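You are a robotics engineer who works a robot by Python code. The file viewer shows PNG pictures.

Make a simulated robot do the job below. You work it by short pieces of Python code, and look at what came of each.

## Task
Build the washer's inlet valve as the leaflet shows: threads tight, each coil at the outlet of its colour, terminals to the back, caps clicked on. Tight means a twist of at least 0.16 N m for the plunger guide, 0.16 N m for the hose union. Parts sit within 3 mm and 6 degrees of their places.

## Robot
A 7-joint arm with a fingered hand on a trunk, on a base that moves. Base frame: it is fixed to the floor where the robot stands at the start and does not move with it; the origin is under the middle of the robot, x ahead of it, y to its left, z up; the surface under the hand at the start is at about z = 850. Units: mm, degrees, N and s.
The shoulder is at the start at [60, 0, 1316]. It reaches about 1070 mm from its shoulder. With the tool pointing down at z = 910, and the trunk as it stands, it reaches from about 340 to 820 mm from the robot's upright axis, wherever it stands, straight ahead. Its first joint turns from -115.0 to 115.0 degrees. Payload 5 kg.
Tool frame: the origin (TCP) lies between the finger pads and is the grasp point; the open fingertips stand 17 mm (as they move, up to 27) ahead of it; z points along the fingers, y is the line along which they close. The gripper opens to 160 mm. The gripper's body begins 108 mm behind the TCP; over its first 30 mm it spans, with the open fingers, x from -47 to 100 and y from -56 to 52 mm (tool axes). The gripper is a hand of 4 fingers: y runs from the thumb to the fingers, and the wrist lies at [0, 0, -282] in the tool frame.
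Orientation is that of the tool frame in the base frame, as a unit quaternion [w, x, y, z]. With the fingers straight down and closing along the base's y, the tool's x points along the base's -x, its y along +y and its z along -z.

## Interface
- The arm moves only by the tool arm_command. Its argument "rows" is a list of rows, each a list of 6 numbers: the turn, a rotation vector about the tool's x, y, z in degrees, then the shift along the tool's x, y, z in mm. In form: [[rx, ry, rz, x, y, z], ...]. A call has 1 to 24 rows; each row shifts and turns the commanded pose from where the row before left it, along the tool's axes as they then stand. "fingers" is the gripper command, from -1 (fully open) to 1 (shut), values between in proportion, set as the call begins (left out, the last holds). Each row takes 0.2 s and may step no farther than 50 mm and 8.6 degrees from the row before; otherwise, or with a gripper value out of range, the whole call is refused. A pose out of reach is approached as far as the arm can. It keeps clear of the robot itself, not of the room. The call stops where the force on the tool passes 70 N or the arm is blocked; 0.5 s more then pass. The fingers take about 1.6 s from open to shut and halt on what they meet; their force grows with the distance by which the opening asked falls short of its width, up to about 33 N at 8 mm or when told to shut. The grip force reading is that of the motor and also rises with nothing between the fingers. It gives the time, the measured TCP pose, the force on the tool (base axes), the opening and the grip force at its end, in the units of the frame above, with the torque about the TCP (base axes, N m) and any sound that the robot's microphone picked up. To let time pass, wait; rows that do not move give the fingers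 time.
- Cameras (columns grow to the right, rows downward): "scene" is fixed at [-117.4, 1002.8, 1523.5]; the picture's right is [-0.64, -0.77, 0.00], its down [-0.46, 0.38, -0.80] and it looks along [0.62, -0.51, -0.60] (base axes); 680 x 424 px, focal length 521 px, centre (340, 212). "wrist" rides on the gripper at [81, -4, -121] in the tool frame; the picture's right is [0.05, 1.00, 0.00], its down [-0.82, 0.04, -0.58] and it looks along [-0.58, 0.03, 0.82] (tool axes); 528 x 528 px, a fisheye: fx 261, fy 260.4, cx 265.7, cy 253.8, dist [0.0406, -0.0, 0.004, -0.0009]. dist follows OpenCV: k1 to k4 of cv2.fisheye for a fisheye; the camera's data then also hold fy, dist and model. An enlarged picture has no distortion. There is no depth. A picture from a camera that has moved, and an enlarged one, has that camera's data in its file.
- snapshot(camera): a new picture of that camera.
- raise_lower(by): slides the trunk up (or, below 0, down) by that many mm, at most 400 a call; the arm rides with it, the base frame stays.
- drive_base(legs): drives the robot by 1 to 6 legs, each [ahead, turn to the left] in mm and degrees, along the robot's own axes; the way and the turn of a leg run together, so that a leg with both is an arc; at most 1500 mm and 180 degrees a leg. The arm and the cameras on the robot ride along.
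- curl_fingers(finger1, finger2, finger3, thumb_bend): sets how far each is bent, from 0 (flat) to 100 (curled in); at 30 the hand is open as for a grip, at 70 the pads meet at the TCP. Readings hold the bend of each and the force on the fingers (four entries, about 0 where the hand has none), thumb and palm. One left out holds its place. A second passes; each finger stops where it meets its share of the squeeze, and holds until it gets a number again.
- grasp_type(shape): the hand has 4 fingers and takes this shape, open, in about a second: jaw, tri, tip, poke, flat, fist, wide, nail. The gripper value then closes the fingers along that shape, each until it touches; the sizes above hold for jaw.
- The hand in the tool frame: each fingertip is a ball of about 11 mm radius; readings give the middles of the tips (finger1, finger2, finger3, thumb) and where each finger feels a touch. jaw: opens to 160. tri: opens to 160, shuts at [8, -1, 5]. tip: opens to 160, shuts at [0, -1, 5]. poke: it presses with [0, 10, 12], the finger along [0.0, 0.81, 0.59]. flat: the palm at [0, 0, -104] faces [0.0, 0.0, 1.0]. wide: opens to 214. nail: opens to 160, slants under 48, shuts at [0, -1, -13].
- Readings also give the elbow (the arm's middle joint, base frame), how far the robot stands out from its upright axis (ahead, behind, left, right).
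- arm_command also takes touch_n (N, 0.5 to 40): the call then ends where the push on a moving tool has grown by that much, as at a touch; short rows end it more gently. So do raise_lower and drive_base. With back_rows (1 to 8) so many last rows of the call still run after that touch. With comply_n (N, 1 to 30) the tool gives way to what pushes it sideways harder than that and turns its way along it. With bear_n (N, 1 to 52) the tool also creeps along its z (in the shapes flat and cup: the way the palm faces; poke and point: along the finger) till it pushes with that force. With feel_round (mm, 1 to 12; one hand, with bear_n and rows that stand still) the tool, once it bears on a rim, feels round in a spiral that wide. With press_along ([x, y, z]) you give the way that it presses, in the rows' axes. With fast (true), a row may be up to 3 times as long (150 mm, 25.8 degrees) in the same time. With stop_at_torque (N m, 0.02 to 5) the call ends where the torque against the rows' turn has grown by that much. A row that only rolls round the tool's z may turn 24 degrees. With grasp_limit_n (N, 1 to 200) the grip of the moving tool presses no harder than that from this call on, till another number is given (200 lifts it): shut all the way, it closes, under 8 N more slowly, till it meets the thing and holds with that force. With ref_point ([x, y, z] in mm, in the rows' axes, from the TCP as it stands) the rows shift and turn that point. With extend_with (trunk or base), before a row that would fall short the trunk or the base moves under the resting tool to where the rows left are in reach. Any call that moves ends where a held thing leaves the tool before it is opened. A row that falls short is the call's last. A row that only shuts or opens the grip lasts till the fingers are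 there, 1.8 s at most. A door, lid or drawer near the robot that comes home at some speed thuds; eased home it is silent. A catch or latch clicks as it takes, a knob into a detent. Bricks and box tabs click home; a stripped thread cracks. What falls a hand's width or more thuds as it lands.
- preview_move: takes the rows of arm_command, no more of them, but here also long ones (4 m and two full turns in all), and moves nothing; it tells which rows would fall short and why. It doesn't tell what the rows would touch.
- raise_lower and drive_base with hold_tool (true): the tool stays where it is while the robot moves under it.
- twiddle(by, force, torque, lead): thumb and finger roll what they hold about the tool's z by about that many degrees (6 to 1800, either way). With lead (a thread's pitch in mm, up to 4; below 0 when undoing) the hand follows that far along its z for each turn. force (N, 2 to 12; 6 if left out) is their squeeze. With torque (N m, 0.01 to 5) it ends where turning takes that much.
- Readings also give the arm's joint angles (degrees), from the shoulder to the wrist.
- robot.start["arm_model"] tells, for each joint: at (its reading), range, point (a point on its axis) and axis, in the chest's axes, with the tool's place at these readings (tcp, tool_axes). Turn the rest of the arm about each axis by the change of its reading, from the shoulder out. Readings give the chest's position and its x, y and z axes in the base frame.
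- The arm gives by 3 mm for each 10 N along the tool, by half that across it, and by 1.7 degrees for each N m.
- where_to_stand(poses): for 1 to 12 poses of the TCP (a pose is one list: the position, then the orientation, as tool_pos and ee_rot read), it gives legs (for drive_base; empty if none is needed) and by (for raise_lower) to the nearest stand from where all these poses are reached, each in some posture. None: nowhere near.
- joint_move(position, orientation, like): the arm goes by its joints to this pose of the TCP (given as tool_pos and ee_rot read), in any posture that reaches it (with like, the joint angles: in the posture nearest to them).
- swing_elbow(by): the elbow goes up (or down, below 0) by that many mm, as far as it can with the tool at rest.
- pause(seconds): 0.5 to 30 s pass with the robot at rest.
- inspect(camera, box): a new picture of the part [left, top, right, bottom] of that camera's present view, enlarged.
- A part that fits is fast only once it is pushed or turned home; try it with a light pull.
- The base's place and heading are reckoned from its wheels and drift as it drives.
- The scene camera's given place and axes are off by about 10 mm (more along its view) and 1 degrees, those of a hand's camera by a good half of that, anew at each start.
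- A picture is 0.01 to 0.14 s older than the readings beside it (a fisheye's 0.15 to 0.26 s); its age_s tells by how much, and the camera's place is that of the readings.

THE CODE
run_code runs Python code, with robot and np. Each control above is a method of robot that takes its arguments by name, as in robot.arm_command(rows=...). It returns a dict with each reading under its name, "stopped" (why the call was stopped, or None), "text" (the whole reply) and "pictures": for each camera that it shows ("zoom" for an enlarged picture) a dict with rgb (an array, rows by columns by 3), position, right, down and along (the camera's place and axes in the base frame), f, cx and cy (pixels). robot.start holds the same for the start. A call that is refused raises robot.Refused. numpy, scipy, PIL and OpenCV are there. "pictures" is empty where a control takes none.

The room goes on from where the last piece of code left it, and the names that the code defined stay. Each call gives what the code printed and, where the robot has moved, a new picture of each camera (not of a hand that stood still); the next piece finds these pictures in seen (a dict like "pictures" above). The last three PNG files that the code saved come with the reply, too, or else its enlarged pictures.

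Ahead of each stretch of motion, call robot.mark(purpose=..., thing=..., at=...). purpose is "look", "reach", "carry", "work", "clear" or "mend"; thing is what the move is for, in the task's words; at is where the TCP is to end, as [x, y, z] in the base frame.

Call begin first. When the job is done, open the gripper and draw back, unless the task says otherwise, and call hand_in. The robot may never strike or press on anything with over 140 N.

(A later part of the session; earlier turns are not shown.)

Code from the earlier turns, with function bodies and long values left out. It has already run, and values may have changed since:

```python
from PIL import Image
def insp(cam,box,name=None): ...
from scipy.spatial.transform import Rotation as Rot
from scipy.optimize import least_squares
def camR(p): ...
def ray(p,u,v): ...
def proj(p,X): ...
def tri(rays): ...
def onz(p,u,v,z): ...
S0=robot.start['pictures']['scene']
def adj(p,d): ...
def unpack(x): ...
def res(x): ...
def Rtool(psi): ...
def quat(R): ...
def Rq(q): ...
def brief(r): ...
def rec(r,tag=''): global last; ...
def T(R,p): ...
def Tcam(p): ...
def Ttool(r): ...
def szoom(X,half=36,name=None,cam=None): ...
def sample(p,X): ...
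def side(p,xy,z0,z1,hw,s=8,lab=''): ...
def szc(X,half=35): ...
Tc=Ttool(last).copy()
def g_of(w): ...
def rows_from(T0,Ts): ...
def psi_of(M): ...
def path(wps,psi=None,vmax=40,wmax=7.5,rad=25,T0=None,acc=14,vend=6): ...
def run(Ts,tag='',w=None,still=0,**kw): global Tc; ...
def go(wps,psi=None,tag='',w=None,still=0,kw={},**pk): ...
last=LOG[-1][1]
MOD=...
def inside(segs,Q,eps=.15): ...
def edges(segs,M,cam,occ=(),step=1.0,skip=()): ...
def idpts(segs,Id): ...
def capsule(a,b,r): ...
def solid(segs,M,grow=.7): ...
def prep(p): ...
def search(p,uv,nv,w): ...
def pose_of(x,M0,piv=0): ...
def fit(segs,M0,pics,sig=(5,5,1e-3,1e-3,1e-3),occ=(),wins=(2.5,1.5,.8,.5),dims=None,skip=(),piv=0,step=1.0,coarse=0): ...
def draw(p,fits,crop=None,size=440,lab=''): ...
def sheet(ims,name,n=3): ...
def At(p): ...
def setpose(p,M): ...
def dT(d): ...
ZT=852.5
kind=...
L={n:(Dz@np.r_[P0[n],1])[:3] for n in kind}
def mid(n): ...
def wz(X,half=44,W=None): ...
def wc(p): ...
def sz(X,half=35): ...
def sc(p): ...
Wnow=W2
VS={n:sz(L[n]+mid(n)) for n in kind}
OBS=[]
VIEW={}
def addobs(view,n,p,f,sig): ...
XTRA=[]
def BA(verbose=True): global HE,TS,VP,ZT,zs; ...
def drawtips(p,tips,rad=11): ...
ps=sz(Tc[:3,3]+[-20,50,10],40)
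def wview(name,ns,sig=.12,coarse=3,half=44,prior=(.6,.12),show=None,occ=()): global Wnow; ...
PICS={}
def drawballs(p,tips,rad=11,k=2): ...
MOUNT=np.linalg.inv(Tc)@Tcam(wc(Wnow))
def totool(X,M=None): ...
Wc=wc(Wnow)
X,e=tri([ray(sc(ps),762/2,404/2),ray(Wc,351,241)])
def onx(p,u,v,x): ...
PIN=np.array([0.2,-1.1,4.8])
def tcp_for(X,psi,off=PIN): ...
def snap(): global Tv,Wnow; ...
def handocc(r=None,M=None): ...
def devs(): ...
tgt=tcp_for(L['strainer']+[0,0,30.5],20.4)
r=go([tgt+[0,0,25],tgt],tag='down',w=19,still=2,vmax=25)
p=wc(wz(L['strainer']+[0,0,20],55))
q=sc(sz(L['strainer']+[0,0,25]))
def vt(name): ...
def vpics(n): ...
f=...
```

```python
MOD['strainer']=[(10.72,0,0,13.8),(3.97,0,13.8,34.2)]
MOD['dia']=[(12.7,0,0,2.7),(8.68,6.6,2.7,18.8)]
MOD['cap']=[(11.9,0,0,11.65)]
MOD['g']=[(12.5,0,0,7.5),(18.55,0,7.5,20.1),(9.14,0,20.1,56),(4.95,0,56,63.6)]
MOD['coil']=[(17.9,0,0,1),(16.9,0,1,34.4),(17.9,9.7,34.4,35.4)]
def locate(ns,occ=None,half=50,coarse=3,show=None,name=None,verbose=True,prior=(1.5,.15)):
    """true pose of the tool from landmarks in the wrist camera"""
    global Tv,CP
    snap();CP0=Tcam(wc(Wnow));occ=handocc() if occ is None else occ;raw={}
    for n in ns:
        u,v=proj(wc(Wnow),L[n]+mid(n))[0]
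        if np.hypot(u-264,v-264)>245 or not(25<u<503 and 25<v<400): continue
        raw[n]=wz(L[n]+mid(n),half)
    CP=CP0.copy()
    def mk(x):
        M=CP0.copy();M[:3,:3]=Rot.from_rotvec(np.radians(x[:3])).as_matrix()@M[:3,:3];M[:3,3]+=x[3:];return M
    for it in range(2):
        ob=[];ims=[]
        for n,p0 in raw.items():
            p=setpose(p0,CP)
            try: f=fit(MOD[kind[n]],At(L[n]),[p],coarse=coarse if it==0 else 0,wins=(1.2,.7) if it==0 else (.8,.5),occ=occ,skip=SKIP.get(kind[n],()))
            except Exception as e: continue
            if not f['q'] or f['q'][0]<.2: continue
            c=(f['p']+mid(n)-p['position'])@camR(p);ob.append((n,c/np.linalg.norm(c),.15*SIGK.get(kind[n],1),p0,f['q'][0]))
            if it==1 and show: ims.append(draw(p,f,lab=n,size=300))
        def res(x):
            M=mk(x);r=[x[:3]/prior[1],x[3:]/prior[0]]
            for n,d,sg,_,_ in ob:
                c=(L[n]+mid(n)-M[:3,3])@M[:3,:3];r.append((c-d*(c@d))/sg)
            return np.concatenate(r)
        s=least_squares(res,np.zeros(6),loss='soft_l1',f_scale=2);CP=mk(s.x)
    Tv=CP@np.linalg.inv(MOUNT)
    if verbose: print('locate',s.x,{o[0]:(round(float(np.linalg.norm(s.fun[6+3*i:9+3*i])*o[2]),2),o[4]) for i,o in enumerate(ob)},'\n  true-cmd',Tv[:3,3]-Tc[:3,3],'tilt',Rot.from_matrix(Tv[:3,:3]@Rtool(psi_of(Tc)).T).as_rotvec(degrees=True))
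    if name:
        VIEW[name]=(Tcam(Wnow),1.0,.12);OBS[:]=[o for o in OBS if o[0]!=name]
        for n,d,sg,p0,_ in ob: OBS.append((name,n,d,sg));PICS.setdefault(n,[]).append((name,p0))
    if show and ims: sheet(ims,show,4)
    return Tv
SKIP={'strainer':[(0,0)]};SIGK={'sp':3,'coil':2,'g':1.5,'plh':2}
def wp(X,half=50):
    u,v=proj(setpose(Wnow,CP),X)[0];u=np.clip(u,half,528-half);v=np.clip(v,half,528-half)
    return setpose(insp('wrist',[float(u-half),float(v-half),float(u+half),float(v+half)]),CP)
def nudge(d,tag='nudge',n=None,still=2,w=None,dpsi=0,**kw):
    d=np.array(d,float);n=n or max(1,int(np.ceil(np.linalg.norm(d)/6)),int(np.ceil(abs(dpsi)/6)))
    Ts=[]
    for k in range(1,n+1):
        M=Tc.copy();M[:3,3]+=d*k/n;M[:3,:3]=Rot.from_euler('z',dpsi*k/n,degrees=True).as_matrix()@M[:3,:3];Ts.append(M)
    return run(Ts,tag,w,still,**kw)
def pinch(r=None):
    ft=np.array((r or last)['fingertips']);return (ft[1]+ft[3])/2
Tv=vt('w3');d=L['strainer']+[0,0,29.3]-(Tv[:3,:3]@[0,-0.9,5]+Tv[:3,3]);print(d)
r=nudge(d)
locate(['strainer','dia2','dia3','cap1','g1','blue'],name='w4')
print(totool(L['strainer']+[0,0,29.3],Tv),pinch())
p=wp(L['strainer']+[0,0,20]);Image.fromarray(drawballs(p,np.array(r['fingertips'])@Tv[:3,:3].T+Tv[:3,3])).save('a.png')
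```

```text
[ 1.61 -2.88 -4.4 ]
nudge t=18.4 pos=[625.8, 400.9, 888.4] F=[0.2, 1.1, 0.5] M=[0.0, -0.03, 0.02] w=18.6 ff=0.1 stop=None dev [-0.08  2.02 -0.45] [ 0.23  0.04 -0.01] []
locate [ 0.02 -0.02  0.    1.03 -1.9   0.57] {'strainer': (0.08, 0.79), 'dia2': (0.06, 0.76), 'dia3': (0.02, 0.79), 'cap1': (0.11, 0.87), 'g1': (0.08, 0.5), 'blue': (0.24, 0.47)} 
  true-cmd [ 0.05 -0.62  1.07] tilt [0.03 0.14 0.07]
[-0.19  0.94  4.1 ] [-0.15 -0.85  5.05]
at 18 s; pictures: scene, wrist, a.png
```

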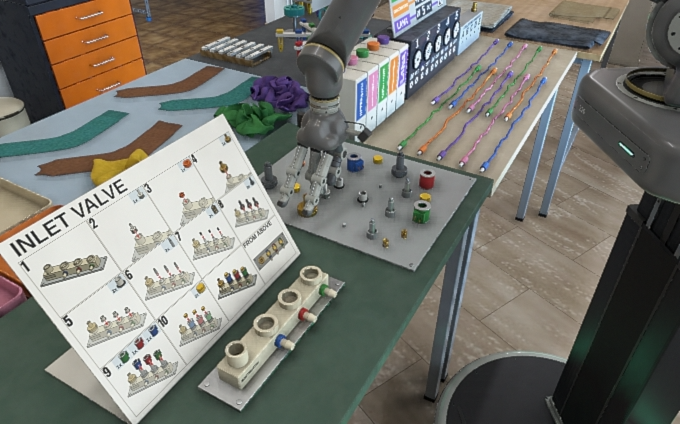

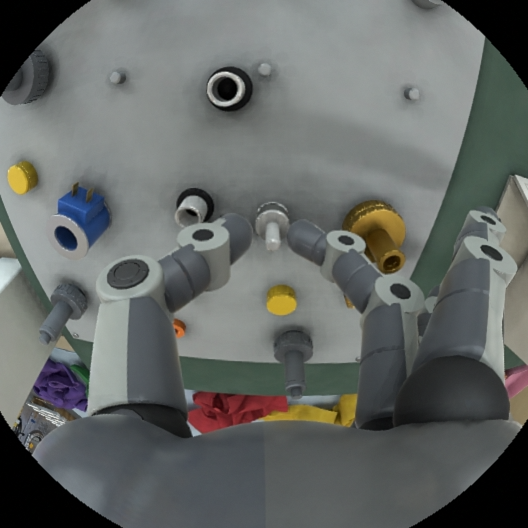

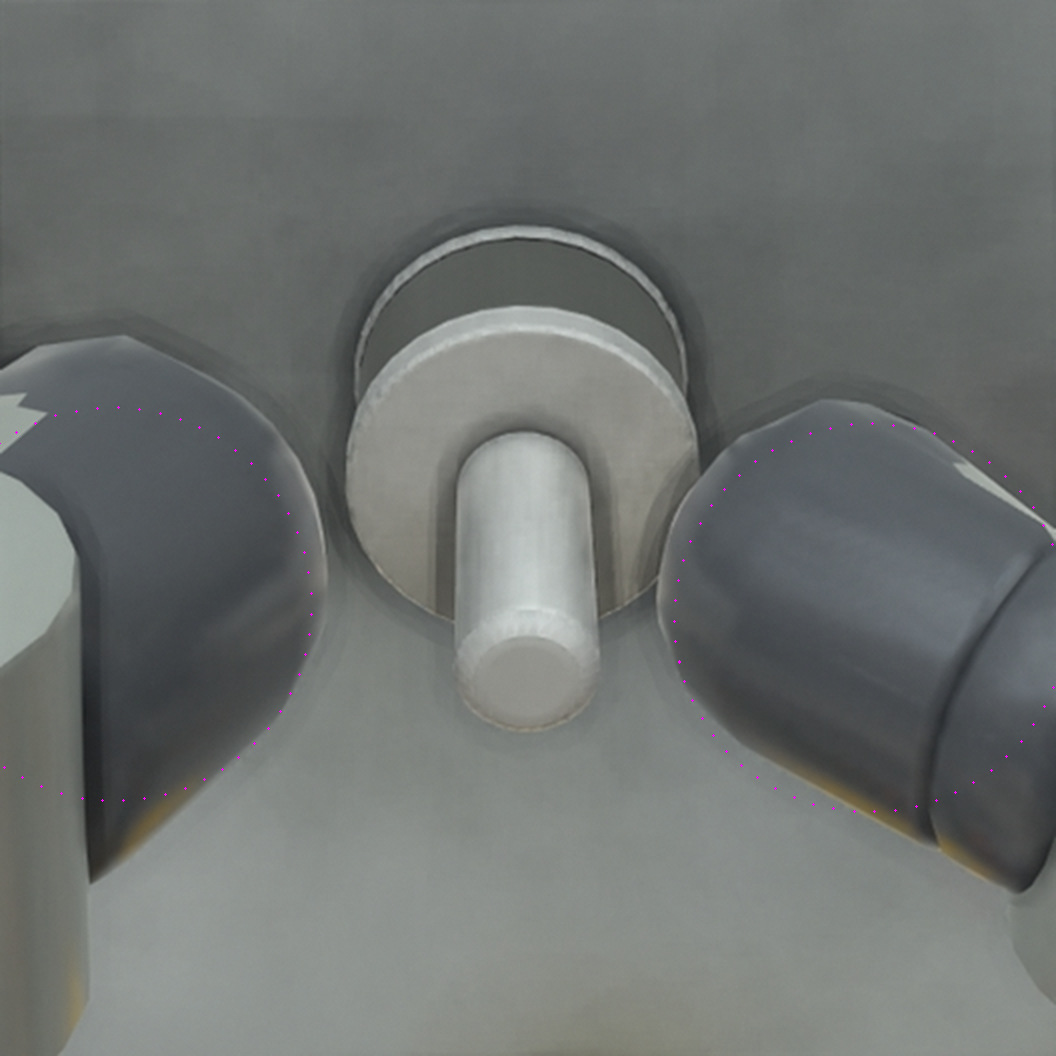

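```python
def rest(s=0.5):
    r=rec(robot.pause(seconds=s),'rest');print('rest',brief(r));return r
rest()
locate(['strainer','dia2','dia3','cap1','g1','blue'],name='w4')
print(totool(L['strainer']+[0,0,29.3],Tv),pinch(),Wnow['position'])
rest()
locate(['strainer','dia2','dia3','cap1','g1','blue'],name='w4')
print(totool(L['strainer']+[0,0,29.3],Tv),pinch(),Wnow['position'])
```

```text
rest t=18.9 pos=[625.9, 400.7, 888.4] F=[0.8, 0.1, 0.2] M=[0.0, 0.01, 0.02] w=18.6 ff=0.2 stop=None
locate [ 0.03 -0.02  0.02  0.48 -1.44  0.88] {'strainer': (0.08, 0.75), 'dia2': (0.07, 0.71), 'dia3': (0.03, 0.78), 'cap1': (0.11, 0.84), 'g1': (0.08, 0.52), 'blue': (0.23, 0.44)} 
  true-cmd [-0.43 -0.23  1.38] tilt [0.03 0.14 0.09]
[-0.5   0.41  4.41] [-0.15 -0.85  5.05] [ 552.5  366.9 1009.7]
rest t=19.4 pos=[625.9, 400.7, 888.4] F=[-0.4, -0.1, 0.0] M=[0.02, -0.01, 0.04] w=18.6 ff=0.2 stop=None
locate [ 0.03  0.    0.01  0.5  -1.37  0.96] {'strainer': (0.05, 0.75), 'dia2': (0.06, 0.75), 'dia3': (0.01, 0.8), 'cap1': (0.11, 0.8), 'g1': (0.09, 0.5), 'blue': (0.25, 0.49)} 
  true-cmd [-0.47 -0.2   1.41] tilt [0.02 0.17 0.08]
[-0.53  0.37  4.44] [-0.15 -0.85  5.05] [ 552.5  366.9 1009.7]
at 19 s; pictures: scene, wrist, 138_zoom.png, 139_zoom.png, 140_zoom.png
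```

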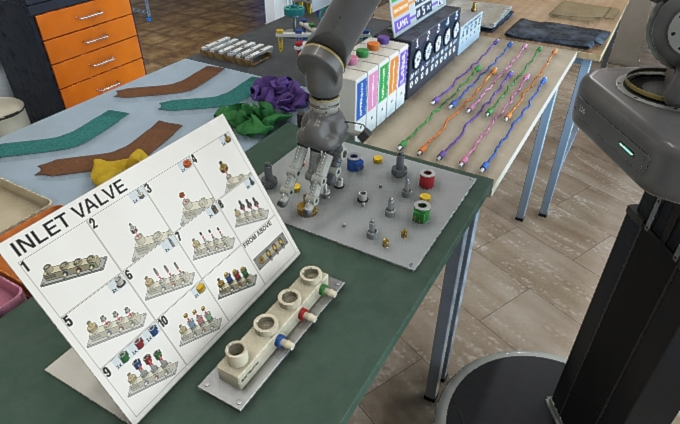

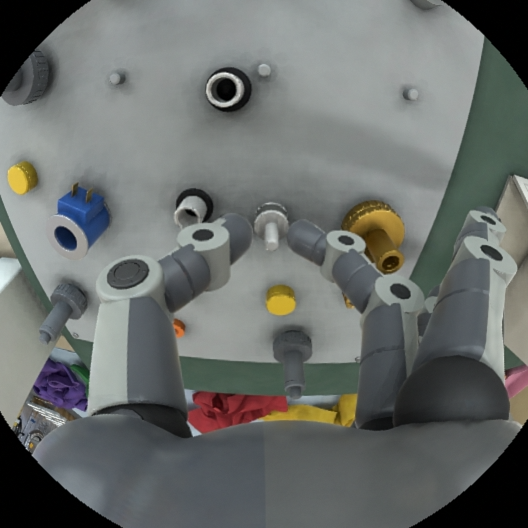

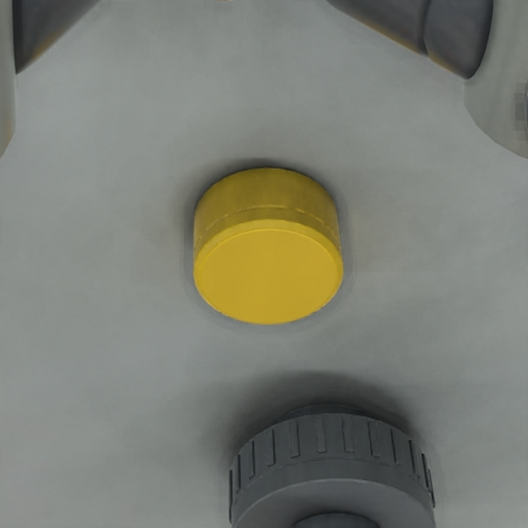

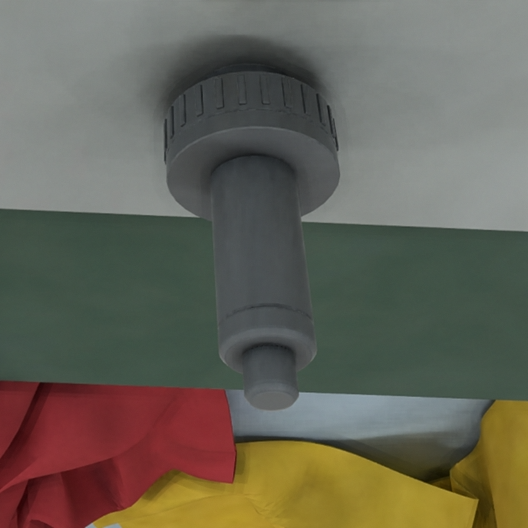

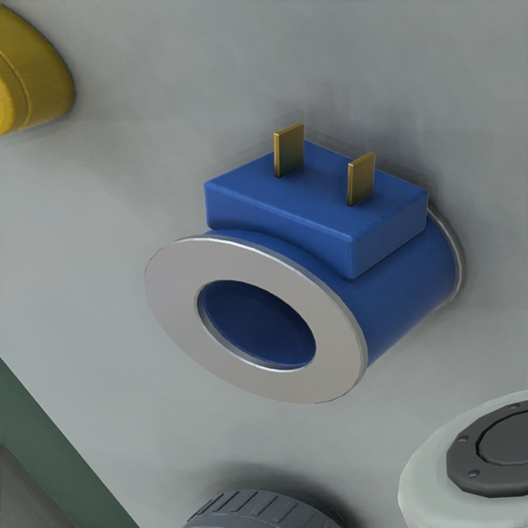

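```python
VIEW['w3']=(VIEW['w3'][0],4,.3);BA()
Tv=vt('w4');e=totool(L['strainer']+[0,0,29.3],Tv)-[0,-0.9,5];print(e);e[2]=0
r=nudge(Tv[:3,:3]@e,still=0)
r=run([],'close',w=0,still=4,grasp_limit_n=6);print(r['text'])
```

```text
HE [-0.22 -0.12 -0.66 -1.82 -0.24 -2.19] [0.16 0.23 0.28 3.58 3.61 3.8 ] 
scene [-0.42 -0.32 -0.8  -2.96 -2.28 -6.5 ] 
z [856.18 913.82 901.72] [4.09 4.07 4.07]
w2 [ 0.06  0.04  0.06  0.65 -0.06 -0.72] rms 0.1
w0 [-0.26 -0.23 -0.14 -1.12  0.75 -0.24] rms 0.33
w3 [-0.15 -0.13 -0.02 -1.55  1.75  0.45] rms 0.18
w4 [-0.01  0.02 -0.   -0.01 -0.34  0.93] rms 0.11
S rms 0.32
[-0.72  1.3  -0.36]
nudge t=19.8 pos=[627.0, 400.3, 889.5] F=[-0.4, 0.6, 0.7] M=[0.01, 0.0, -0.01] w=18.6 ff=0.0 stop=None dev [ 0.91 -0.05  0.65] [ 0.23  0.04 -0.01] []
close t=21.6 pos=[626.8, 402.6, 889.1] F=[-0.6, -0.1, 2.5] M=[0.01, 0.0, -0.01] w=3.6 ff=5.7 stop=None dev [0.71 2.25 0.25] [ 0.23  0.04 -0.01] []
time: 21.6
tool_pos: [626.8, 402.6, 889.1]
ee_rot: [0.0, -0.177, 0.984, 0.002]
ft_force: [-0.6, -0.1, 2.5]
mean force: [0.1, -0.15, 0.59]
moment: [0.01, 0.0, -0.01]
gripper_width: 3.6
finger_force: 5.7
shape: tip
bend: [19.0, 69.0, 19.0, 69.0]
finger forces: [0.0, 6.1, 0.0, 0.1, 6.1, 0.0]
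fingertips: [[30.0, 104.3, 0.8], [0.4, 11.8, 5.4], [-30.5, 104.2, 0.7], [-0.1, -15.5, 4.4]]
touch: [-, [-0.6, 3.7, 8.8], -, [0.3, -5.0, 4.9]]
joint angles: [34.3, 56.8, 4.3, 94.1, -15.6, 34.0, -89.0]
elbow: [428.3, 291.2, 1495.5]
joints allow a turn about the tool's z of: [330.0, -110.0]
trunk travel left (down, up): [-925.0, 65.0]
robot x, y, heading: [72.1, 110.8, 55.7]
stands out: [652.0, 302.0, 345.0, 361.0]
chest position: [75.1, 112.2, 1315.3]
chest axes: [[0.5601, 0.8284, 0.0], [-0.8284, 0.5601, 0.0], [0.0, 0.0, 1.0]]
at 22 s; pictures: scene, wrist
```

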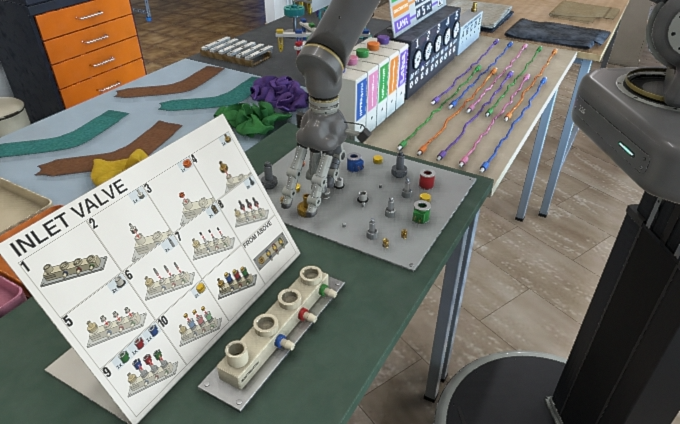

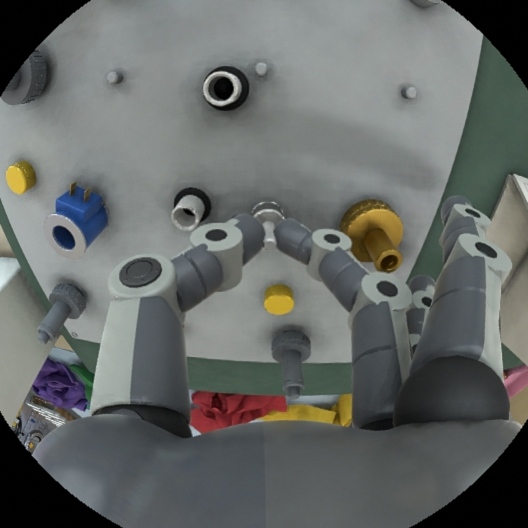

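```python
locate(['dia2','dia3','cap1','g1','blue'])
def held(knd,M0,half=50,sig=(2,2,.5,4,4),piv=None,extra=(),scene=False,wins=(1.5,1,.6,.5),occ=(),name='a.png',save=True):
    segs=MOD[knd];h=max(s[3] for s in segs)
    p=wp(M0[:3,3]+[0,0,h/2],half);pics=[p];q=sc(sz(M0[:3,3]+[0,0,h/2]))
    if scene:pics.append(q)
    piv=h*.8 if piv is None else piv
    f=fit(segs,M0,pics,sig=sig,occ=handocc()+list(occ),piv=piv,wins=wins,skip=SKIP.get(knd,()))
    ax=f['M'][:3,2]@Tv[:3,:3]
    print(knd,'x',f['x'],'sd',f['sd'],'q',f['q'],'bottom in tool',totool(f['p'],Tv),'axis in tool (deg)',np.degrees(ax[:2]))
    if save: sheet([draw(p,[f]+list(extra),crop=1.5,size=600),draw(q,[f]+list(extra),crop=1.7,size=600)],name)
    f['inhand']=np.linalg.inv(Tv)@f['M'];f['pics']=(p,q);return f
f=held('strainer',At(L['strainer']),piv=29)
```

```text
locate [ 0.02  0.04 -0.01 -1.58  1.43  1.38] {'dia2': (0.03, 0.71), 'dia3': (0.01, 0.7), 'cap1': (0.09, 0.76), 'g1': (0.14, 0.49), 'blue': (0.21, 0.45)} 
  true-cmd [-1.64  0.21  1.07] tilt [0.19 0.28 0.18]
strainer x [-0.04 -0.2   0.02 -0.99 -1.87] sd [0.35 0.33 0.49 0.76 0.6 ] q [0.8] bottom in tool [-0.78 -2.09 33.69] axis in tool (deg) [1.6  1.86]
at 22 s; pictures: a.png
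```

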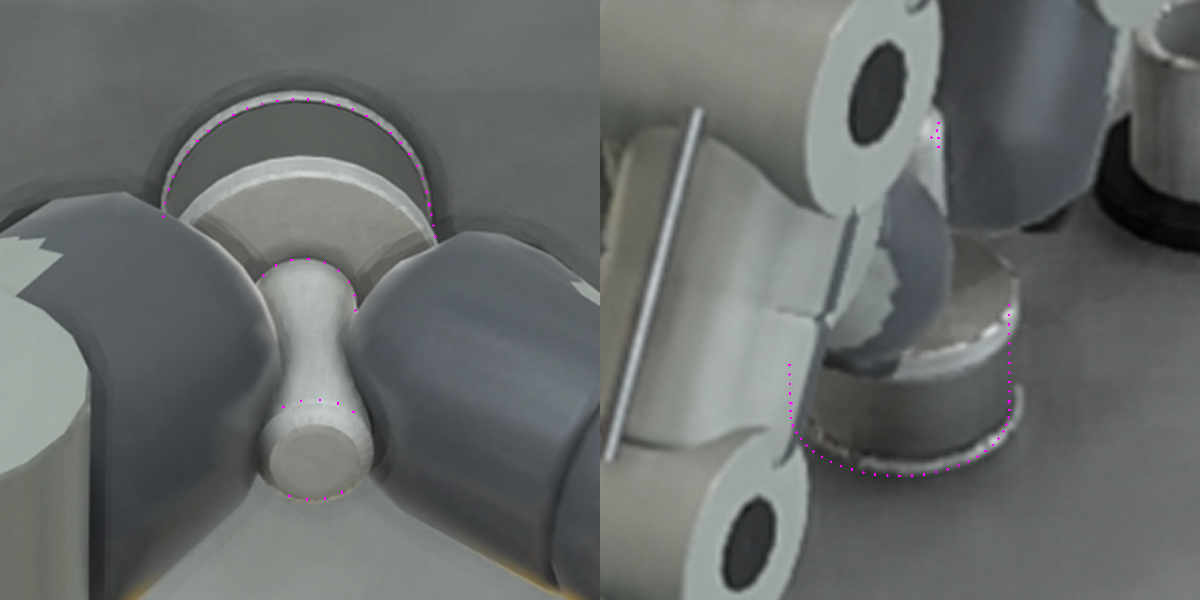

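```python
def two_link(a,b,la,lb,side):
    a=np.array(a,float);b=np.array(b,float);d=np.linalg.norm(b-a);u=(b-a)/d
    if d>=la+lb: return a+u*d*la/(la+lb)
    x=(la*la-lb*lb+d*d)/(2*d);h=np.sqrt(max(la*la-x*x,0));n=np.array([u[1],-u[0]])*side
    return a+u*x+n*h
def handcaps(ft):
    """capsules (a,b,r) in tool axes from the fingertip readings"""
    C=[]
    for i,t in enumerate(np.array(ft,float)):
        x=[30,0,-30,0][i]
        if i<3:
            B=np.array([41,-102.]);an=np.radians(15+(t[1]-23)*29/102);Pp=B+54*np.array([np.sin(an),np.cos(an)]);Dp=two_link(Pp,t[1:],41,24.5,1);rr=0
        else:
            B=np.array([-45,-100.]);an=np.radians(-18+(t[1]+25.6)*.3);Pp=B+54.5*np.array([np.sin(an),np.cos(an)]);Dp=t[1:]+np.array([-11.5,-20.1]) if t[1]>-45 else two_link(Pp,t[1:],40,23,-1);rr=1.5
        w=lambda q,dx=0:np.array([x+dx,q[0],q[1]])
        C+=[(w(t[1:]),w(Dp),11.3+rr),(w(Dp,-5),w(Dp,5),13.5+rr),(w(Dp),w(Pp),11.5+rr),(w(Pp,-5),w(Pp,5),14.5+rr),(w(Pp),w(B),13+rr)]
    C+=[(np.array([-15,0,-150.]),np.array([15,0,-150.]),55)]
    return C
def handocc(r=None,M=None,pad=.7):
    r=r or last;M=Tv if M is None else M
    return [capsule(M[:3,:3]@a+M[:3,3],M[:3,:3]@b+M[:3,3],rad+pad) for a,b,rad in handcaps(r['fingertips'])[:-1]]
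print([ (a,b) for a,b,_ in handcaps([[30.1,125,-14.2],[.3,23.3,5.9],[-29.8,124.9,-14.7],[.4,-25.6,3.7]])][0:10:2])
SKIP.pop('strainer')
S_=[(10.72,0,0,1),(10.3,0,1,11.8),(10.72,0,11.8,13.8),(3.97,0,13.8,33.2),(3.0,0,33.2,34.6)]
pp=[setpose(p,VP[v]) for v,p in PICS['strainer'] if v in('w2','w4')];pp=[pp[0],pp[-1],sc(VS['strainer'])]
f=fit(S_,At(L['strainer']),pp,sig=(1,1,.2,1e-3,1e-3),dims=[[(0,0),(2,0)],(1,0),[(0,3),(1,2)],[(1,3),(2,2)],[(2,3),(3,2)],[(3,3),(4,2)],(4,3),(4,0)],wins=(.6,.4,.3),step=.7);print(f['x'],np.array(f['segs']),f['q'])
MOD['strainer']=[tuple(map(float,s)) for s in f['segs']];ims=[draw(p,f,size=400) for p in pp];sheet(ims,'b.png')
f=held('strainer',At(L['strainer']),piv=29,scene=True,wins=(1,.6,.4))
```

```text
[(array([ 30. , 125. , -14.2]), array([ 30.  , 107.61, -32.51])), (array([ 30.  , 107.61, -32.51]), array([ 30.  ,  78.51, -63.16])), (array([ 30.  ,  78.51, -63.16]), array([  30.,   41., -102.])), (array([ -5.  ,  40.53, -11.52]), array([  5.  ,  40.53, -11.52])), (array([ -5.  ,  55.05, -49.86]), array([  5.  ,  55.05, -49.86]))]
[-0.36 -0.13  0.26  0.   -0.    0.01  0.32  0.65 -0.49  0.1   0.93  0.69 -0.06] [[10.73  0.    0.    1.65]
 [10.62  0.    1.65 11.31]
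 [10.73  0.   11.31 13.9 ]
 [ 3.97  0.   13.9  34.13]
 [ 2.94  0.   34.13 35.29]] [0.58, 0.62, 0.58]
strainer x [-0.23 -0.33  0.38 -1.7  -0.48] sd [0.16 0.14 0.12 0.38 0.39] q [0.67, 0.48] bottom in tool [ 0.22 -2.24 33.34] axis in tool (deg) [0.05 2.04]
at 22 s; pictures: b.png, a.png
```

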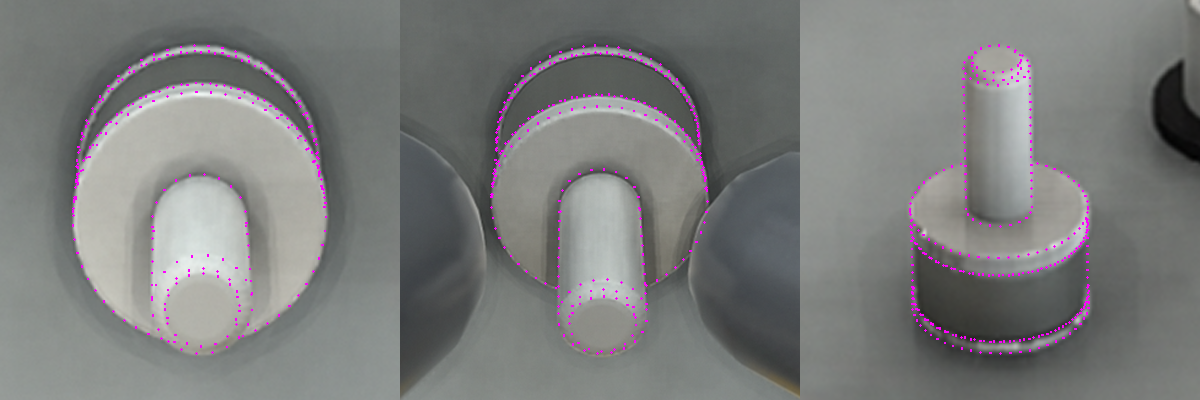

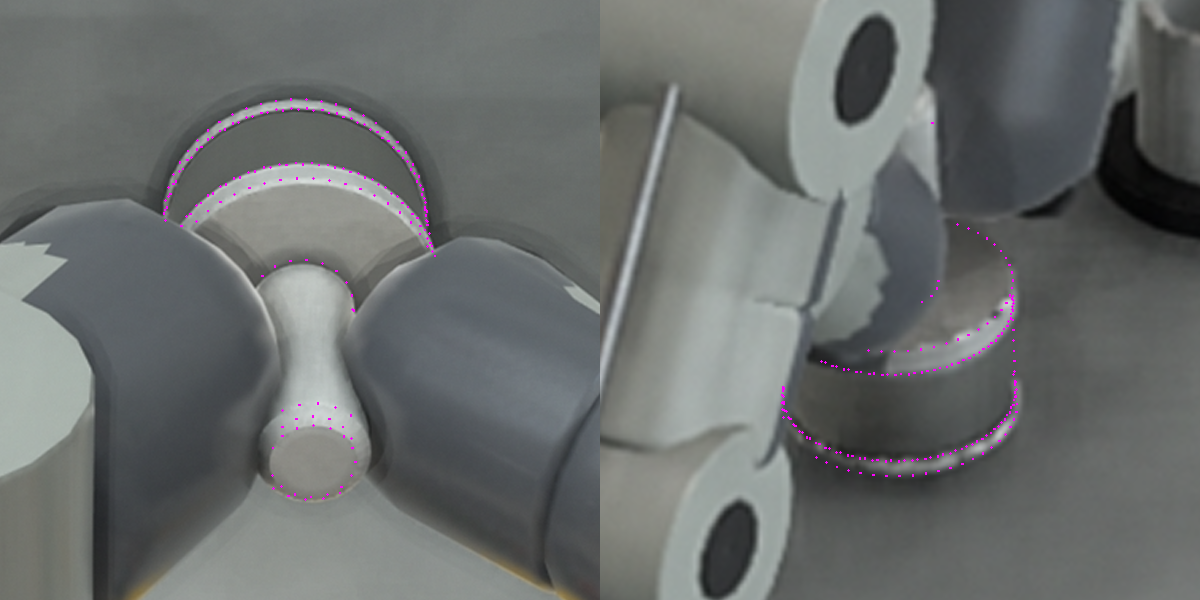

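```python
HELD=f
Sc=sc(S0);ev=L['inlet']-L['g'];ev[2]=0;ev/=np.linalg.norm(ev);eu=np.array([ev[1],-ev[0],0]);PSB=np.degrees(np.arctan2(eu[1],eu[0]));print(PSB)
def uv(X): X=np.array(X);return np.stack([X@eu,X@ev,X[...,2]],-1)
def xyz(u,v,z): return u*eu+v*ev+[0,0,z]
lb=[uv(onz(Sc,*q,ZT-3)) for q in[(299,254),(137,422)]];o,d=ray(Sc,222,115);lt=uv(o+d*(lb[0][1]-o@ev)/(d@ev));print(lb,lt)
bx=[uv(onz(Sc,*q,ZT-3)) for q in[(355,141),(315,128),(395,105)]];o,d=ray(Sc,355,77);print(bx,uv(o+d*(bx[0][1]-o@ev)/(d@ev)))
print({n:uv(L[n]).round() for n in L})
ONTRAY={n for n in L if kind[n] not in('inlet','sock')}
STACK={}  # name -> (segs, position) of the fitted parts
def cyl_d(Q,c,r,z0,z1):
    dr=np.hypot(Q[:,0]-c[0],Q[:,1]-c[1])-r;dz=np.maximum(c[2]+z0-Q[:,2],Q[:,2]-c[2]-z1)
    return np.hypot(np.maximum(dr,0),np.maximum(dz,0))+np.minimum(np.maximum(dr,dz),0)
def box_d(U,lo,hi):
    e=np.maximum(np.array(lo)-U,U-np.array(hi));return np.linalg.norm(np.maximum(e,0),axis=1)+np.minimum(e.max(1),0)
def dists(Q,ign=()):
    U=uv(Q);out={}
    a=np.array([lb[0][0],lb[0][2]]);b=np.array([lt[0],lt[2]]);t=(b-a)/np.linalg.norm(b-a);q=U[:,[0,2]]-a
    out['leaflet']=box_d(np.c_[q@t,U[:,1],q@[t[1],-t[0]]],[0,lb[0][1],0],[np.linalg.norm(b-a),lb[1][1],120])
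    out['boxes']=box_d(U,[bx[0][0]-5,-500,800],[bx[1][0]+10,bx[0][1]+5,1030])
    ub=uv(L['b']);out['body']=box_d(U,[ub[0]-21,uv(L['g'])[1]-25,800],[ub[0]+21,uv(L['inlet'])[1]+25,L['b'][2]-12])
    out['table']=Q[:,2]-ZT
    for n in list(ONTRAY)+['inlet','b','r','g']:
        out[n]=np.min([cyl_d(Q,L[n],s[0]+(14 if kind[n]=='coil' and s[3]<35 else 0),s[2],s[3]-(7 if kind[n]=='coil' and 2<s[3]<35 else 0)) for s in MOD[kind[n]]],0)
    for n,(sg,c) in STACK.items(): out[n]=np.min([cyl_d(Q,c,s[0],s[2],s[3]) for s in sg],0)
    return {k:v for k,v in out.items() if k not in ign}
def tipsfor(w,shut=False):
    b=[[30,104,.8],[-30,104,.8]] if shut else [[30,121,-12],[-30,121,-12]]
    return [b[0],[0,w/2+10.5,5.8],b[1],[0,-w/2-12.5,4]]
def spheres(ft,heldf=None):
    Q=[];R=[]
    for a,b,r_ in handcaps(ft):
        for t in np.linspace(0,1,max(2,int(np.linalg.norm(b-a)/6)+1)):Q.append(a+(b-a)*t);R.append(r_)
    Q+=[np.array([85,-5,-125.]),np.array([65,-5,-135.])];R+=[22,20]
    if heldf:
        for ro,ri,z0,z1 in heldf['segs']:
            for an in np.linspace(0,6.28,12,endpoint=False):
                Q.append((heldf['inhand']@[ro*np.cos(an),ro*np.sin(an),z0,1])[:3]);R.append(0)
    return np.array(Q),np.array(R)
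def clear(Ts,ft,heldf=None,ign=(),k=3):
    Q,R=spheres(ft,heldf);A=np.vstack([Q@M[:3,:3].T+M[:3,3] for M in Ts]);RR=np.tile(R,len(Ts))
    o=sorted((round(float((v-RR).min()),1),n) for n,v in dists(A,ign).items());return o[:k]
def dense(Ts):
    out=[];A=Tc
    for B in Ts:
        n=int(np.linalg.norm(B[:3,3]-A[:3,3])/8)+1
        for t in np.arange(1,n+1)/n: M=B.copy();M[:3,3]=A[:3,3]*(1-t)+B[:3,3]*t;out.append(M)
        A=B
    return out
def over(X,psi,f=None):
    "TCP place that puts the held part's bottom at X"
    f=f or HELD;return np.array(X,float)-Rtool(psi)@f['inhand'][:3,3]
ONTRAY.discard('strainer')
tgt=over(L['inlet']+[0,0,8],5);here=Tc[:3,3]
Ts=path([here*[1,1,0]+[0,0,975],xyz(uv(L['b'])[0]+5,250,985),tgt+[0,0,22],tgt],5,rad=45)
print(len(Ts),tgt,clear(dense(Ts),last['fingertips'],HELD,ign=('table',),k=5))
```

```text
20.27216308112545
[array([667.56, 349.91, 853.18]), array([664.23, 760.66, 853.18])] [ 817.    349.91 1111.74]
[array([ 793.43, -107.15,  853.18]), array([ 925.27, -117.27,  853.18]), array([ 797.86, -365.81,  853.18])] [ 797.26 -107.15 1029.38]
{'strainer': array([725., 158., 856.]), 'ring': array([848.,  72., 856.]), 'union': array([726., 228., 856.]), 'dia1': array([790.,  89., 856.]), 'dia2': array([719., 107., 856.]), 'dia3': array([644., 129., 856.]), 'pl1': array([569., 233., 856.]), 'pl2': array([569., 149., 856.]), 'pl3': array([569.,  64., 856.]), 'sp1': array([532., 247., 856.]), 'sp2': array([511., 203., 856.]), 'sp3': array([788., 231., 856.]), 'g1': array([856., 188., 856.]), 'g2': array([817., -35., 856.]), 'g3': array([618.,  -5., 856.]), 'blue': array([726.,  23., 856.]), 'green': array([506., 129., 856.]), 'red': array([545.,   4., 856.]), 'cap1': array([797., 171., 856.]), 'cap2': array([524.,  62., 856.]), 'cap3': array([691.,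 -36., 856.]), 'inlet': array([589., 627., 914.]), 'b': array([589., 558., 902.]), 'r': array([589., 493., 902.]), 'g': array([589., 428., 902.])}
19 [334.78 794.81 955.16] [(7.6, 'inlet'), (16.7, 'union'), (18.8, 'dia2'), (31.7, 'body'), (33.0, 'sp3')]
at 22 s; pictures: none, as the robot has not moved
```

```python
robot.mark(purpose='carry',thing='strainer',at=(tgt-[0,0,28]).tolist())
r=run(Ts,'carry',still=4)
locate(['inlet','b','r','g'],name='w5',coarse=5,show='b.png',half=55,prior=(3,.2))
```

```text
carry t=26.6 pos=[334.3, 796.9, 954.5] F=[0.5, -0.2, 0.7] M=[0.0, 0.02, -0.01] w=3.5 ff=5.8 stop=None dev [-0.48  2.09 -0.66] [-0.1  -0.23 -0.07] []
locate [-0.21 -0.07  0.28 -3.05 -3.61  1.96] {'inlet': (0.12, 0.61), 'b': (0.09, 0.41), 'r': (0.04, 0.46), 'g': (0.01, 0.36)} 
  true-cmd [-3.72 -1.32 -0.02] tilt [-0.17 -0.03  0.42]
at 27 s; pictures: scene, wrist, b.png
```

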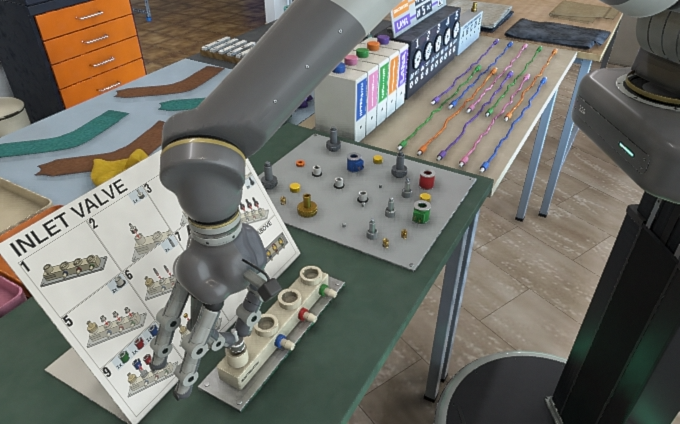

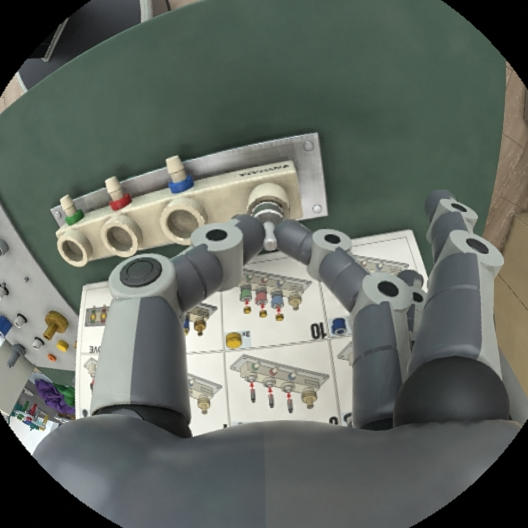

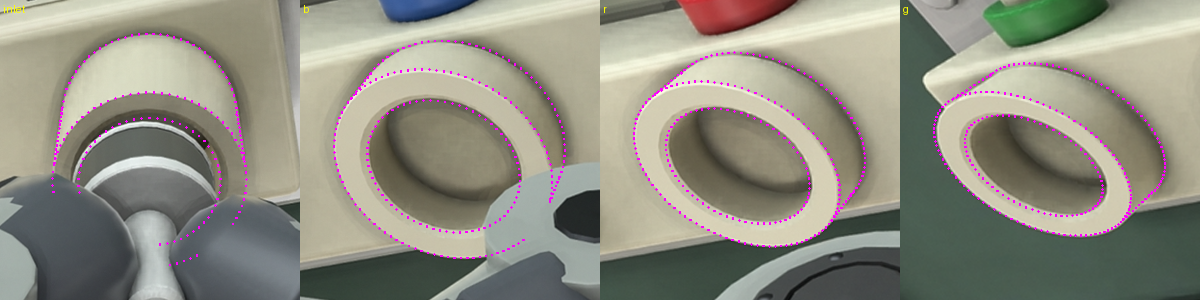

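```python
VIEW['w5']=(VIEW['w5'][0],1.0,.12)
BA()
MOD['inlet']=[(15.5,11.3,-25,-1.2),(15.5,12.5,-1.2,0)];MOD['sock']=[(19,13.3,-12,-1.2),(19,14.5,-1.2,0)]
SKIP['inlet']=SKIP['sock']=[(0,0),(1,1)]
def lastpic(n,v): return setpose([p for vv,p in PICS[n] if vv==v][-1],VP[v])
Tv=vt('w5');CP=VP['w5'];ims=[]
hocc=solid(HELD['segs'],Tv@HELD['inhand'],1.5)
dm=[[(0,0),(1,0)],(0,1),(1,1),(0,2),[(0,3),(1,2)]]
for n in['inlet','b','r']:
    pp=[lastpic(n,'w5'),sc(VS[n])]
    f=fit(MOD[kind[n]],At(L[n]),pp[:1],sig=(1,1,.3,1e-3,1e-3),dims=dm,skip=SKIP['sock'],wins=(.8,.5,.4),occ=handocc()+[hocc]);print(n,f['x'],f['q'])
    f2=fit(MOD[kind[n]],At(L[n]),pp[1:],sig=(1,1,.3,1e-3,1e-3),dims=dm,skip=SKIP['sock'],wins=(.8,.5,.4));print(n,f2['x'],f2['q'])
    ims+=[draw(pp[0],f),draw(pp[1],f2)]
sheet(ims[0::2]+ims[1::2],'a.png')
```

```text
HE [-0.26 -0.44 -0.5  -3.88 -1.41 -2.91] [0.15 0.15 0.17 3.49 3.47 3.73] 
scene [-0.43 -0.34 -1.16 -2.    1.69 -5.68] 
z [855.02 912.47 900.36] [3.97 4.   3.99]
w2 [ 0.09  0.05  0.01  0.66 -0.05 -1.05] rms 0.09
w0 [-0.13 -0.21 -0.2  -0.97  2.17 -0.28] rms 0.31
w3 [-0.07 -0.03 -0.07 -1.17  1.57 -0.04] rms 0.17
w4 [ 0.    0.05 -0.05  0.17 -0.39  0.34] rms 0.14
w5 [-0.12 -0.05  0.11 -0.29 -0.48  0.88] rms 0.05
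S rms 0.3
inlet [ 0.23 -0.06  0.01  0.    0.    0.09 -0.    0.37  0.13  0.  ] [0.82]
inlet [-0.18 -0.04 -0.01 -0.    0.   -0.01  0.02  0.1   1.44  0.18] [0.59]
b [-0.02 -0.07 -0.   -0.    0.   -0.02  0.04  0.08  0.55  0.21] [0.68]
b [ 0.06 -0.03  0.01  0.   -0.   -0.02  0.02 -0.06  0.5   0.17] [0.63]
r [ 0.07 -0.07  0.01 -0.    0.   -0.04  0.    0.12  0.61  0.23] [0.63]
r [ 0.15 -0.09  0.02 -0.   -0.   -0.02  0.01  0.03  0.51  0.17] [0.64]
at 27 s; pictures: a.png
```

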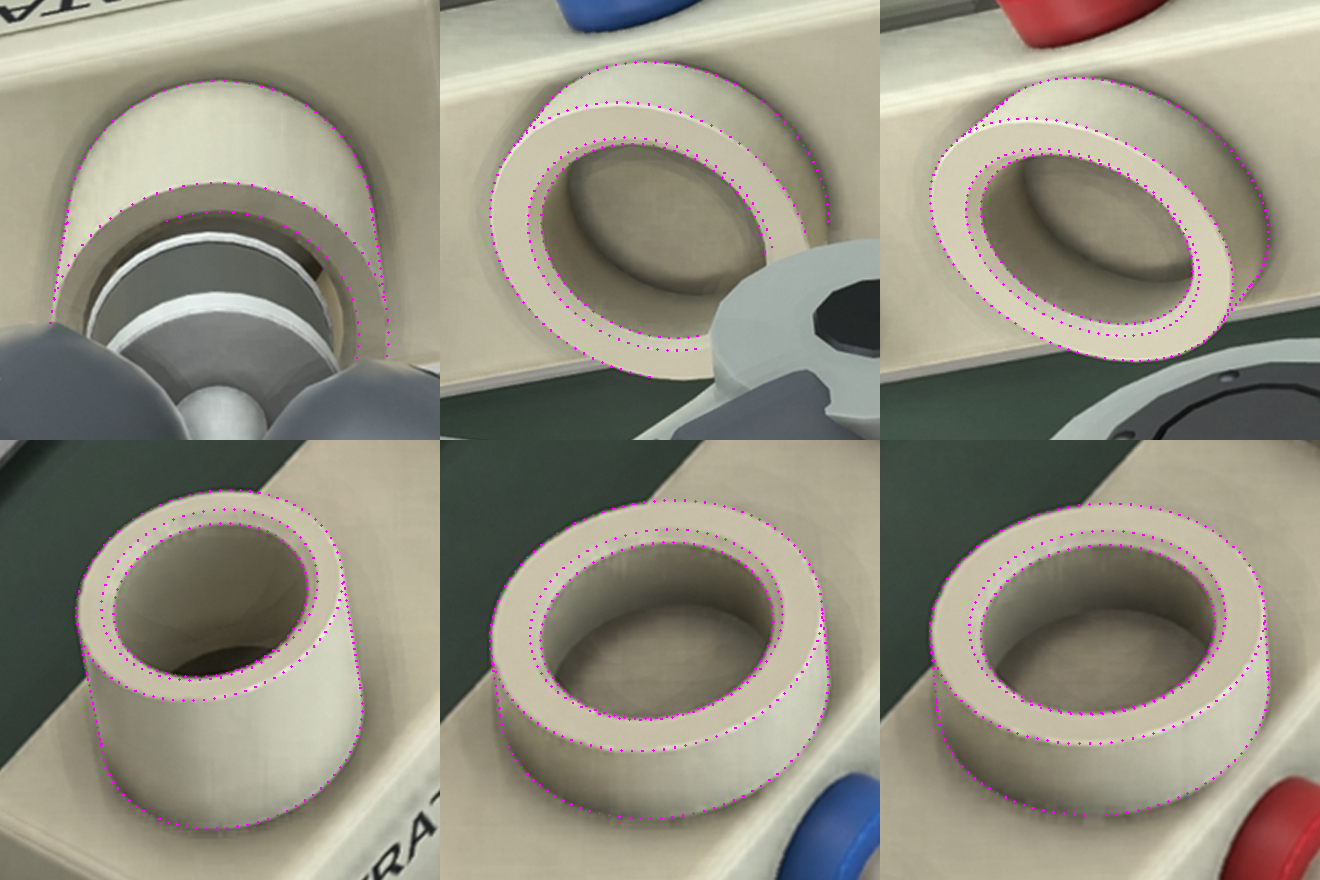

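```python
MOD['inlet']=[(15.5,11.3,-23.6,-1.05),(15.5,12.7,-1.05,0)];MOD['sock']=[(18.98,13.32,-11.45,-1.0),(18.98,14.55,-1.0,0)]
XTRA.append(lambda he,Pv,Q:(he[:3,3]-[-.25,.26,-1.73])/.4)
for n in['inlet','b','r','g']:
    p=sc(VS[n]);f=fit(MOD[kind[n]],At(L[n]),[p],wins=(.8,.5),skip=SKIP['sock']);OBS[:]=[o for o in OBS if o[:2]!=('S',n)];addobs('S',n,p,f,.15)
locate(['inlet','b','r','g'],name='w5',coarse=0,half=55,prior=(3,.2),occ=handocc()+[hocc])
BA();Tv=vt('w5');CP=VP['w5'];print('true-cmd',Tv[:3,3]-Tc[:3,3])
HELD=held('strainer',Tv@HELD['inhand'],piv=29,scene=True,wins=(1,.6,.4),extra=[dict(segs=MOD['inlet'],M=At(L['inlet']),occ=handocc()+[hocc])])
print('bottom minus bore',HELD['p']-L['inlet'])
Image.fromarray(wp(L['inlet']+[0,0,-20],130)['rgb']).resize((1056,1056)).save('b.png')
```

```text
locate [-0.11 -0.06  0.01 -0.31 -0.27  0.95] {'inlet': (0.06, 0.69), 'b': (0.06, 0.68), 'r': (0.07, 0.65), 'g': (0.06, 0.62)} 
  true-cmd [-1.81 -1.1  -1.05] tilt [-0.22 -0.08 -0.16]
HE [-0.28 -0.48 -0.46 -0.3   0.24 -1.75] [0.15 0.15 0.16 0.4  0.4  0.4 ] 
scene [-0.43 -0.34 -1.19  0.23  4.89 -6.35] 
z [855.42 912.85 900.75] [1.   1.12 1.07]
w2 [ 0.1   0.05  0.03  0.78 -0.05 -1.12] rms 0.09
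w0 [-0.12 -0.19 -0.17 -1.53  2.52 -0.47] rms 0.31
w3 [-0.06 -0.02 -0.05 -0.99  1.54  0.08] rms 0.17
w4 [ 0.    0.05 -0.04  0.32 -0.39  0.43] rms 0.14
w5 [-0.13 -0.04  0.06 -0.39 -0.62  0.94] rms 0.05
S rms 0.3
true-cmd [-0.38  2.29 -1.07]
strainer x [ 0.28  0.23  0.02 -0.71  0.02] sd [0.18 0.11 0.2  0.3  0.33] q [0.68, 0.56] bottom in tool [-0.03 -2.38 33.31] axis in tool (deg) [-0.03  2.75]
bottom minus bore [-3.34 -1.4   7.94]
at 27 s; pictures: a.png, b.png
```

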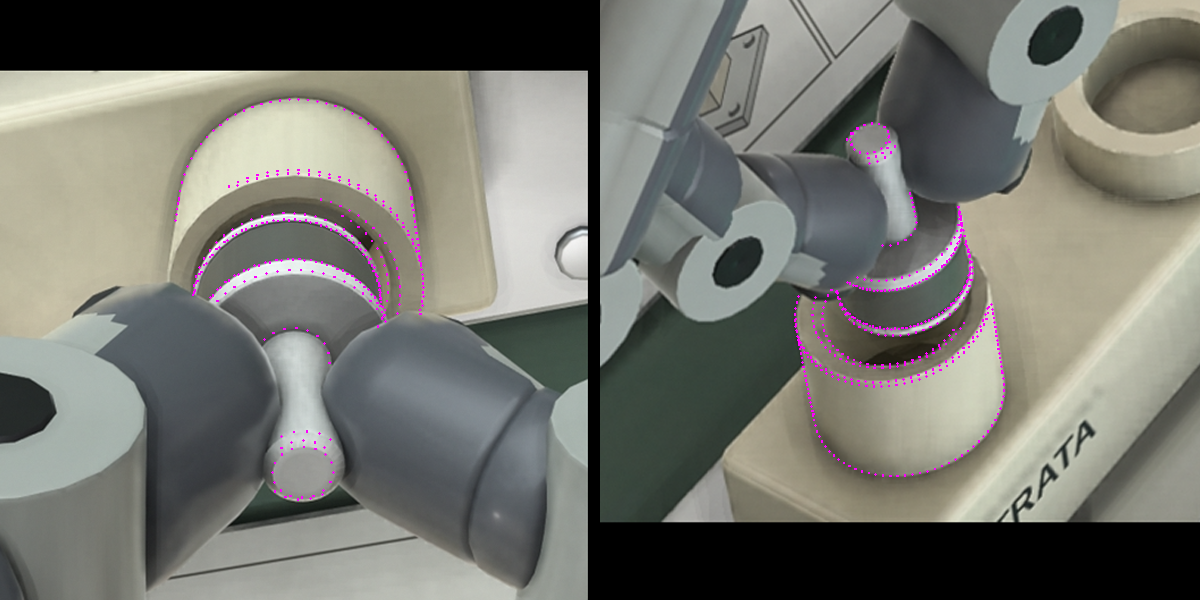

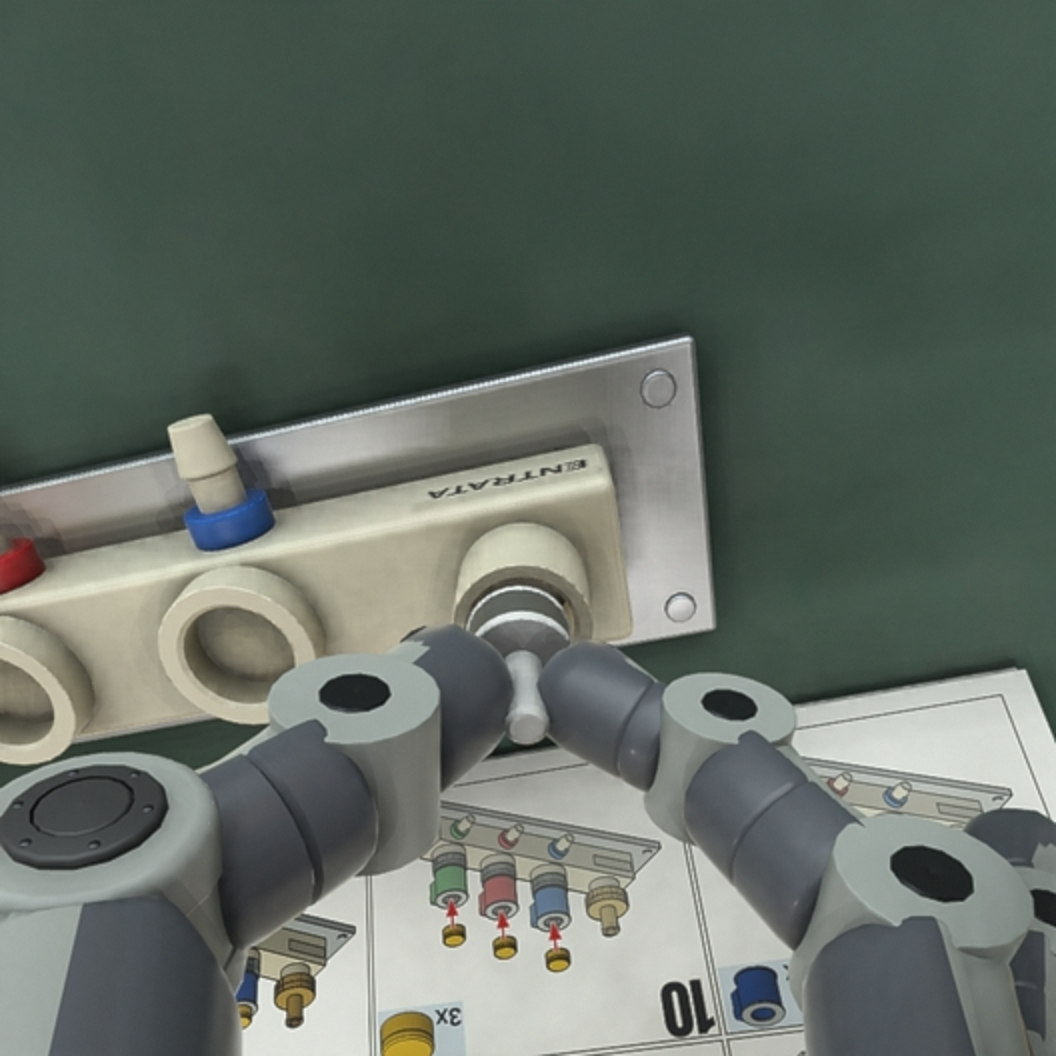

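```python
def want(X,f=None,upright=True,dpsi=0):
    "commanded pose that brings the held part's bottom to X, upright"
    f=f or HELD;Mp=Tv@f['inhand'];a=Mp[:3,2]
    rv=np.cross(a,[0,0,1.]) if upright else np.zeros(3)
    Rw=Rot.from_euler('z',dpsi,degrees=True).as_matrix()@Rot.from_rotvec(rv).as_matrix()
    Tn=T(Rw@Tv[:3,:3],np.array(X,float)+Rw@(Tv[:3,3]-Mp[:3,3]))
    return Tc@np.linalg.inv(Tv)@Tn
def lerp(B,n,A=None):
    A=Tc if A is None else A;rv=Rot.from_matrix(A[:3,:3].T@B[:3,:3]).as_rotvec()
    return [T(A[:3,:3]@Rot.from_rotvec(rv*t).as_matrix(),A[:3,3]*(1-t)+B[:3,3]*t) for t in np.arange(1,n+1)/n]
def recheck(ns,tgtname,knd,piv,dz=0,tsegs=None,tpos=None,scene=True,half=50,**kw):
    global HELD
    snap();hocc=solid(HELD['segs'],Tv@HELD['inhand'],2.5)
    locate(ns,occ=handocc()+[hocc]+STOCC(),coarse=2,half=55,prior=(2,.2))
    tsegs=tsegs or MOD[kind[tgtname]];tpos=L[tgtname] if tpos is None else tpos
    HELD=held(knd,Tv@HELD['inhand'],piv=piv,scene=scene,wins=(1,.6,.4),half=half,occ=[solid(tsegs,At(tpos),0.1)],extra=[dict(segs=tsegs,M=At(tpos),occ=handocc()+[solid(HELD['segs'],Tv@HELD['inhand'],.2)])],**kw)
    a=HELD['M'][:3,2];print('bottom minus target',HELD['p']-tpos,'lean',np.degrees(a[:2]))
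    return HELD['p']-tpos
def STOCC(): return [solid(sg,At(c),1) for sg,c in STACK.values()]
r=run(lerp(want(L['inlet']+[0,0,1.5]),3),'align',still=4)
e=recheck(['inlet','b','r','g'],'inlet','strainer',29)
```

```text
align t=28.1 pos=[338.1, 795.5, 949.5] F=[0.1, 0.0, -0.6] M=[0.0, -0.01, -0.01] w=3.9 ff=6.1 stop=None dev [-0.17  0.99  0.7 ] [ 0.08  0.31 -0.06] []
locate [-0.02 -0.05 -0.05  0.34  0.31  0.33] {'inlet': (0.06, 0.78), 'b': (0.09, 0.66), 'r': (0.02, 0.65), 'g': (0.06, 0.59)} 
  true-cmd [-0.81  0.42 -0.29] tilt [ 2.73  0.43 -0.13]
strainer x [ 0.59  0.54 -0.26 -2.47  0.76] sd [0.22 0.19 0.26 0.47 0.4 ] q [0.67, 0.26] bottom in tool [-0.18 -3.12 33.5 ] axis in tool (deg) [-1.    5.14]
bottom minus target [-0.36 -2.55  2.04] lean [0.98 2.48]
at 28 s; pictures: scene, wrist, a.png
```

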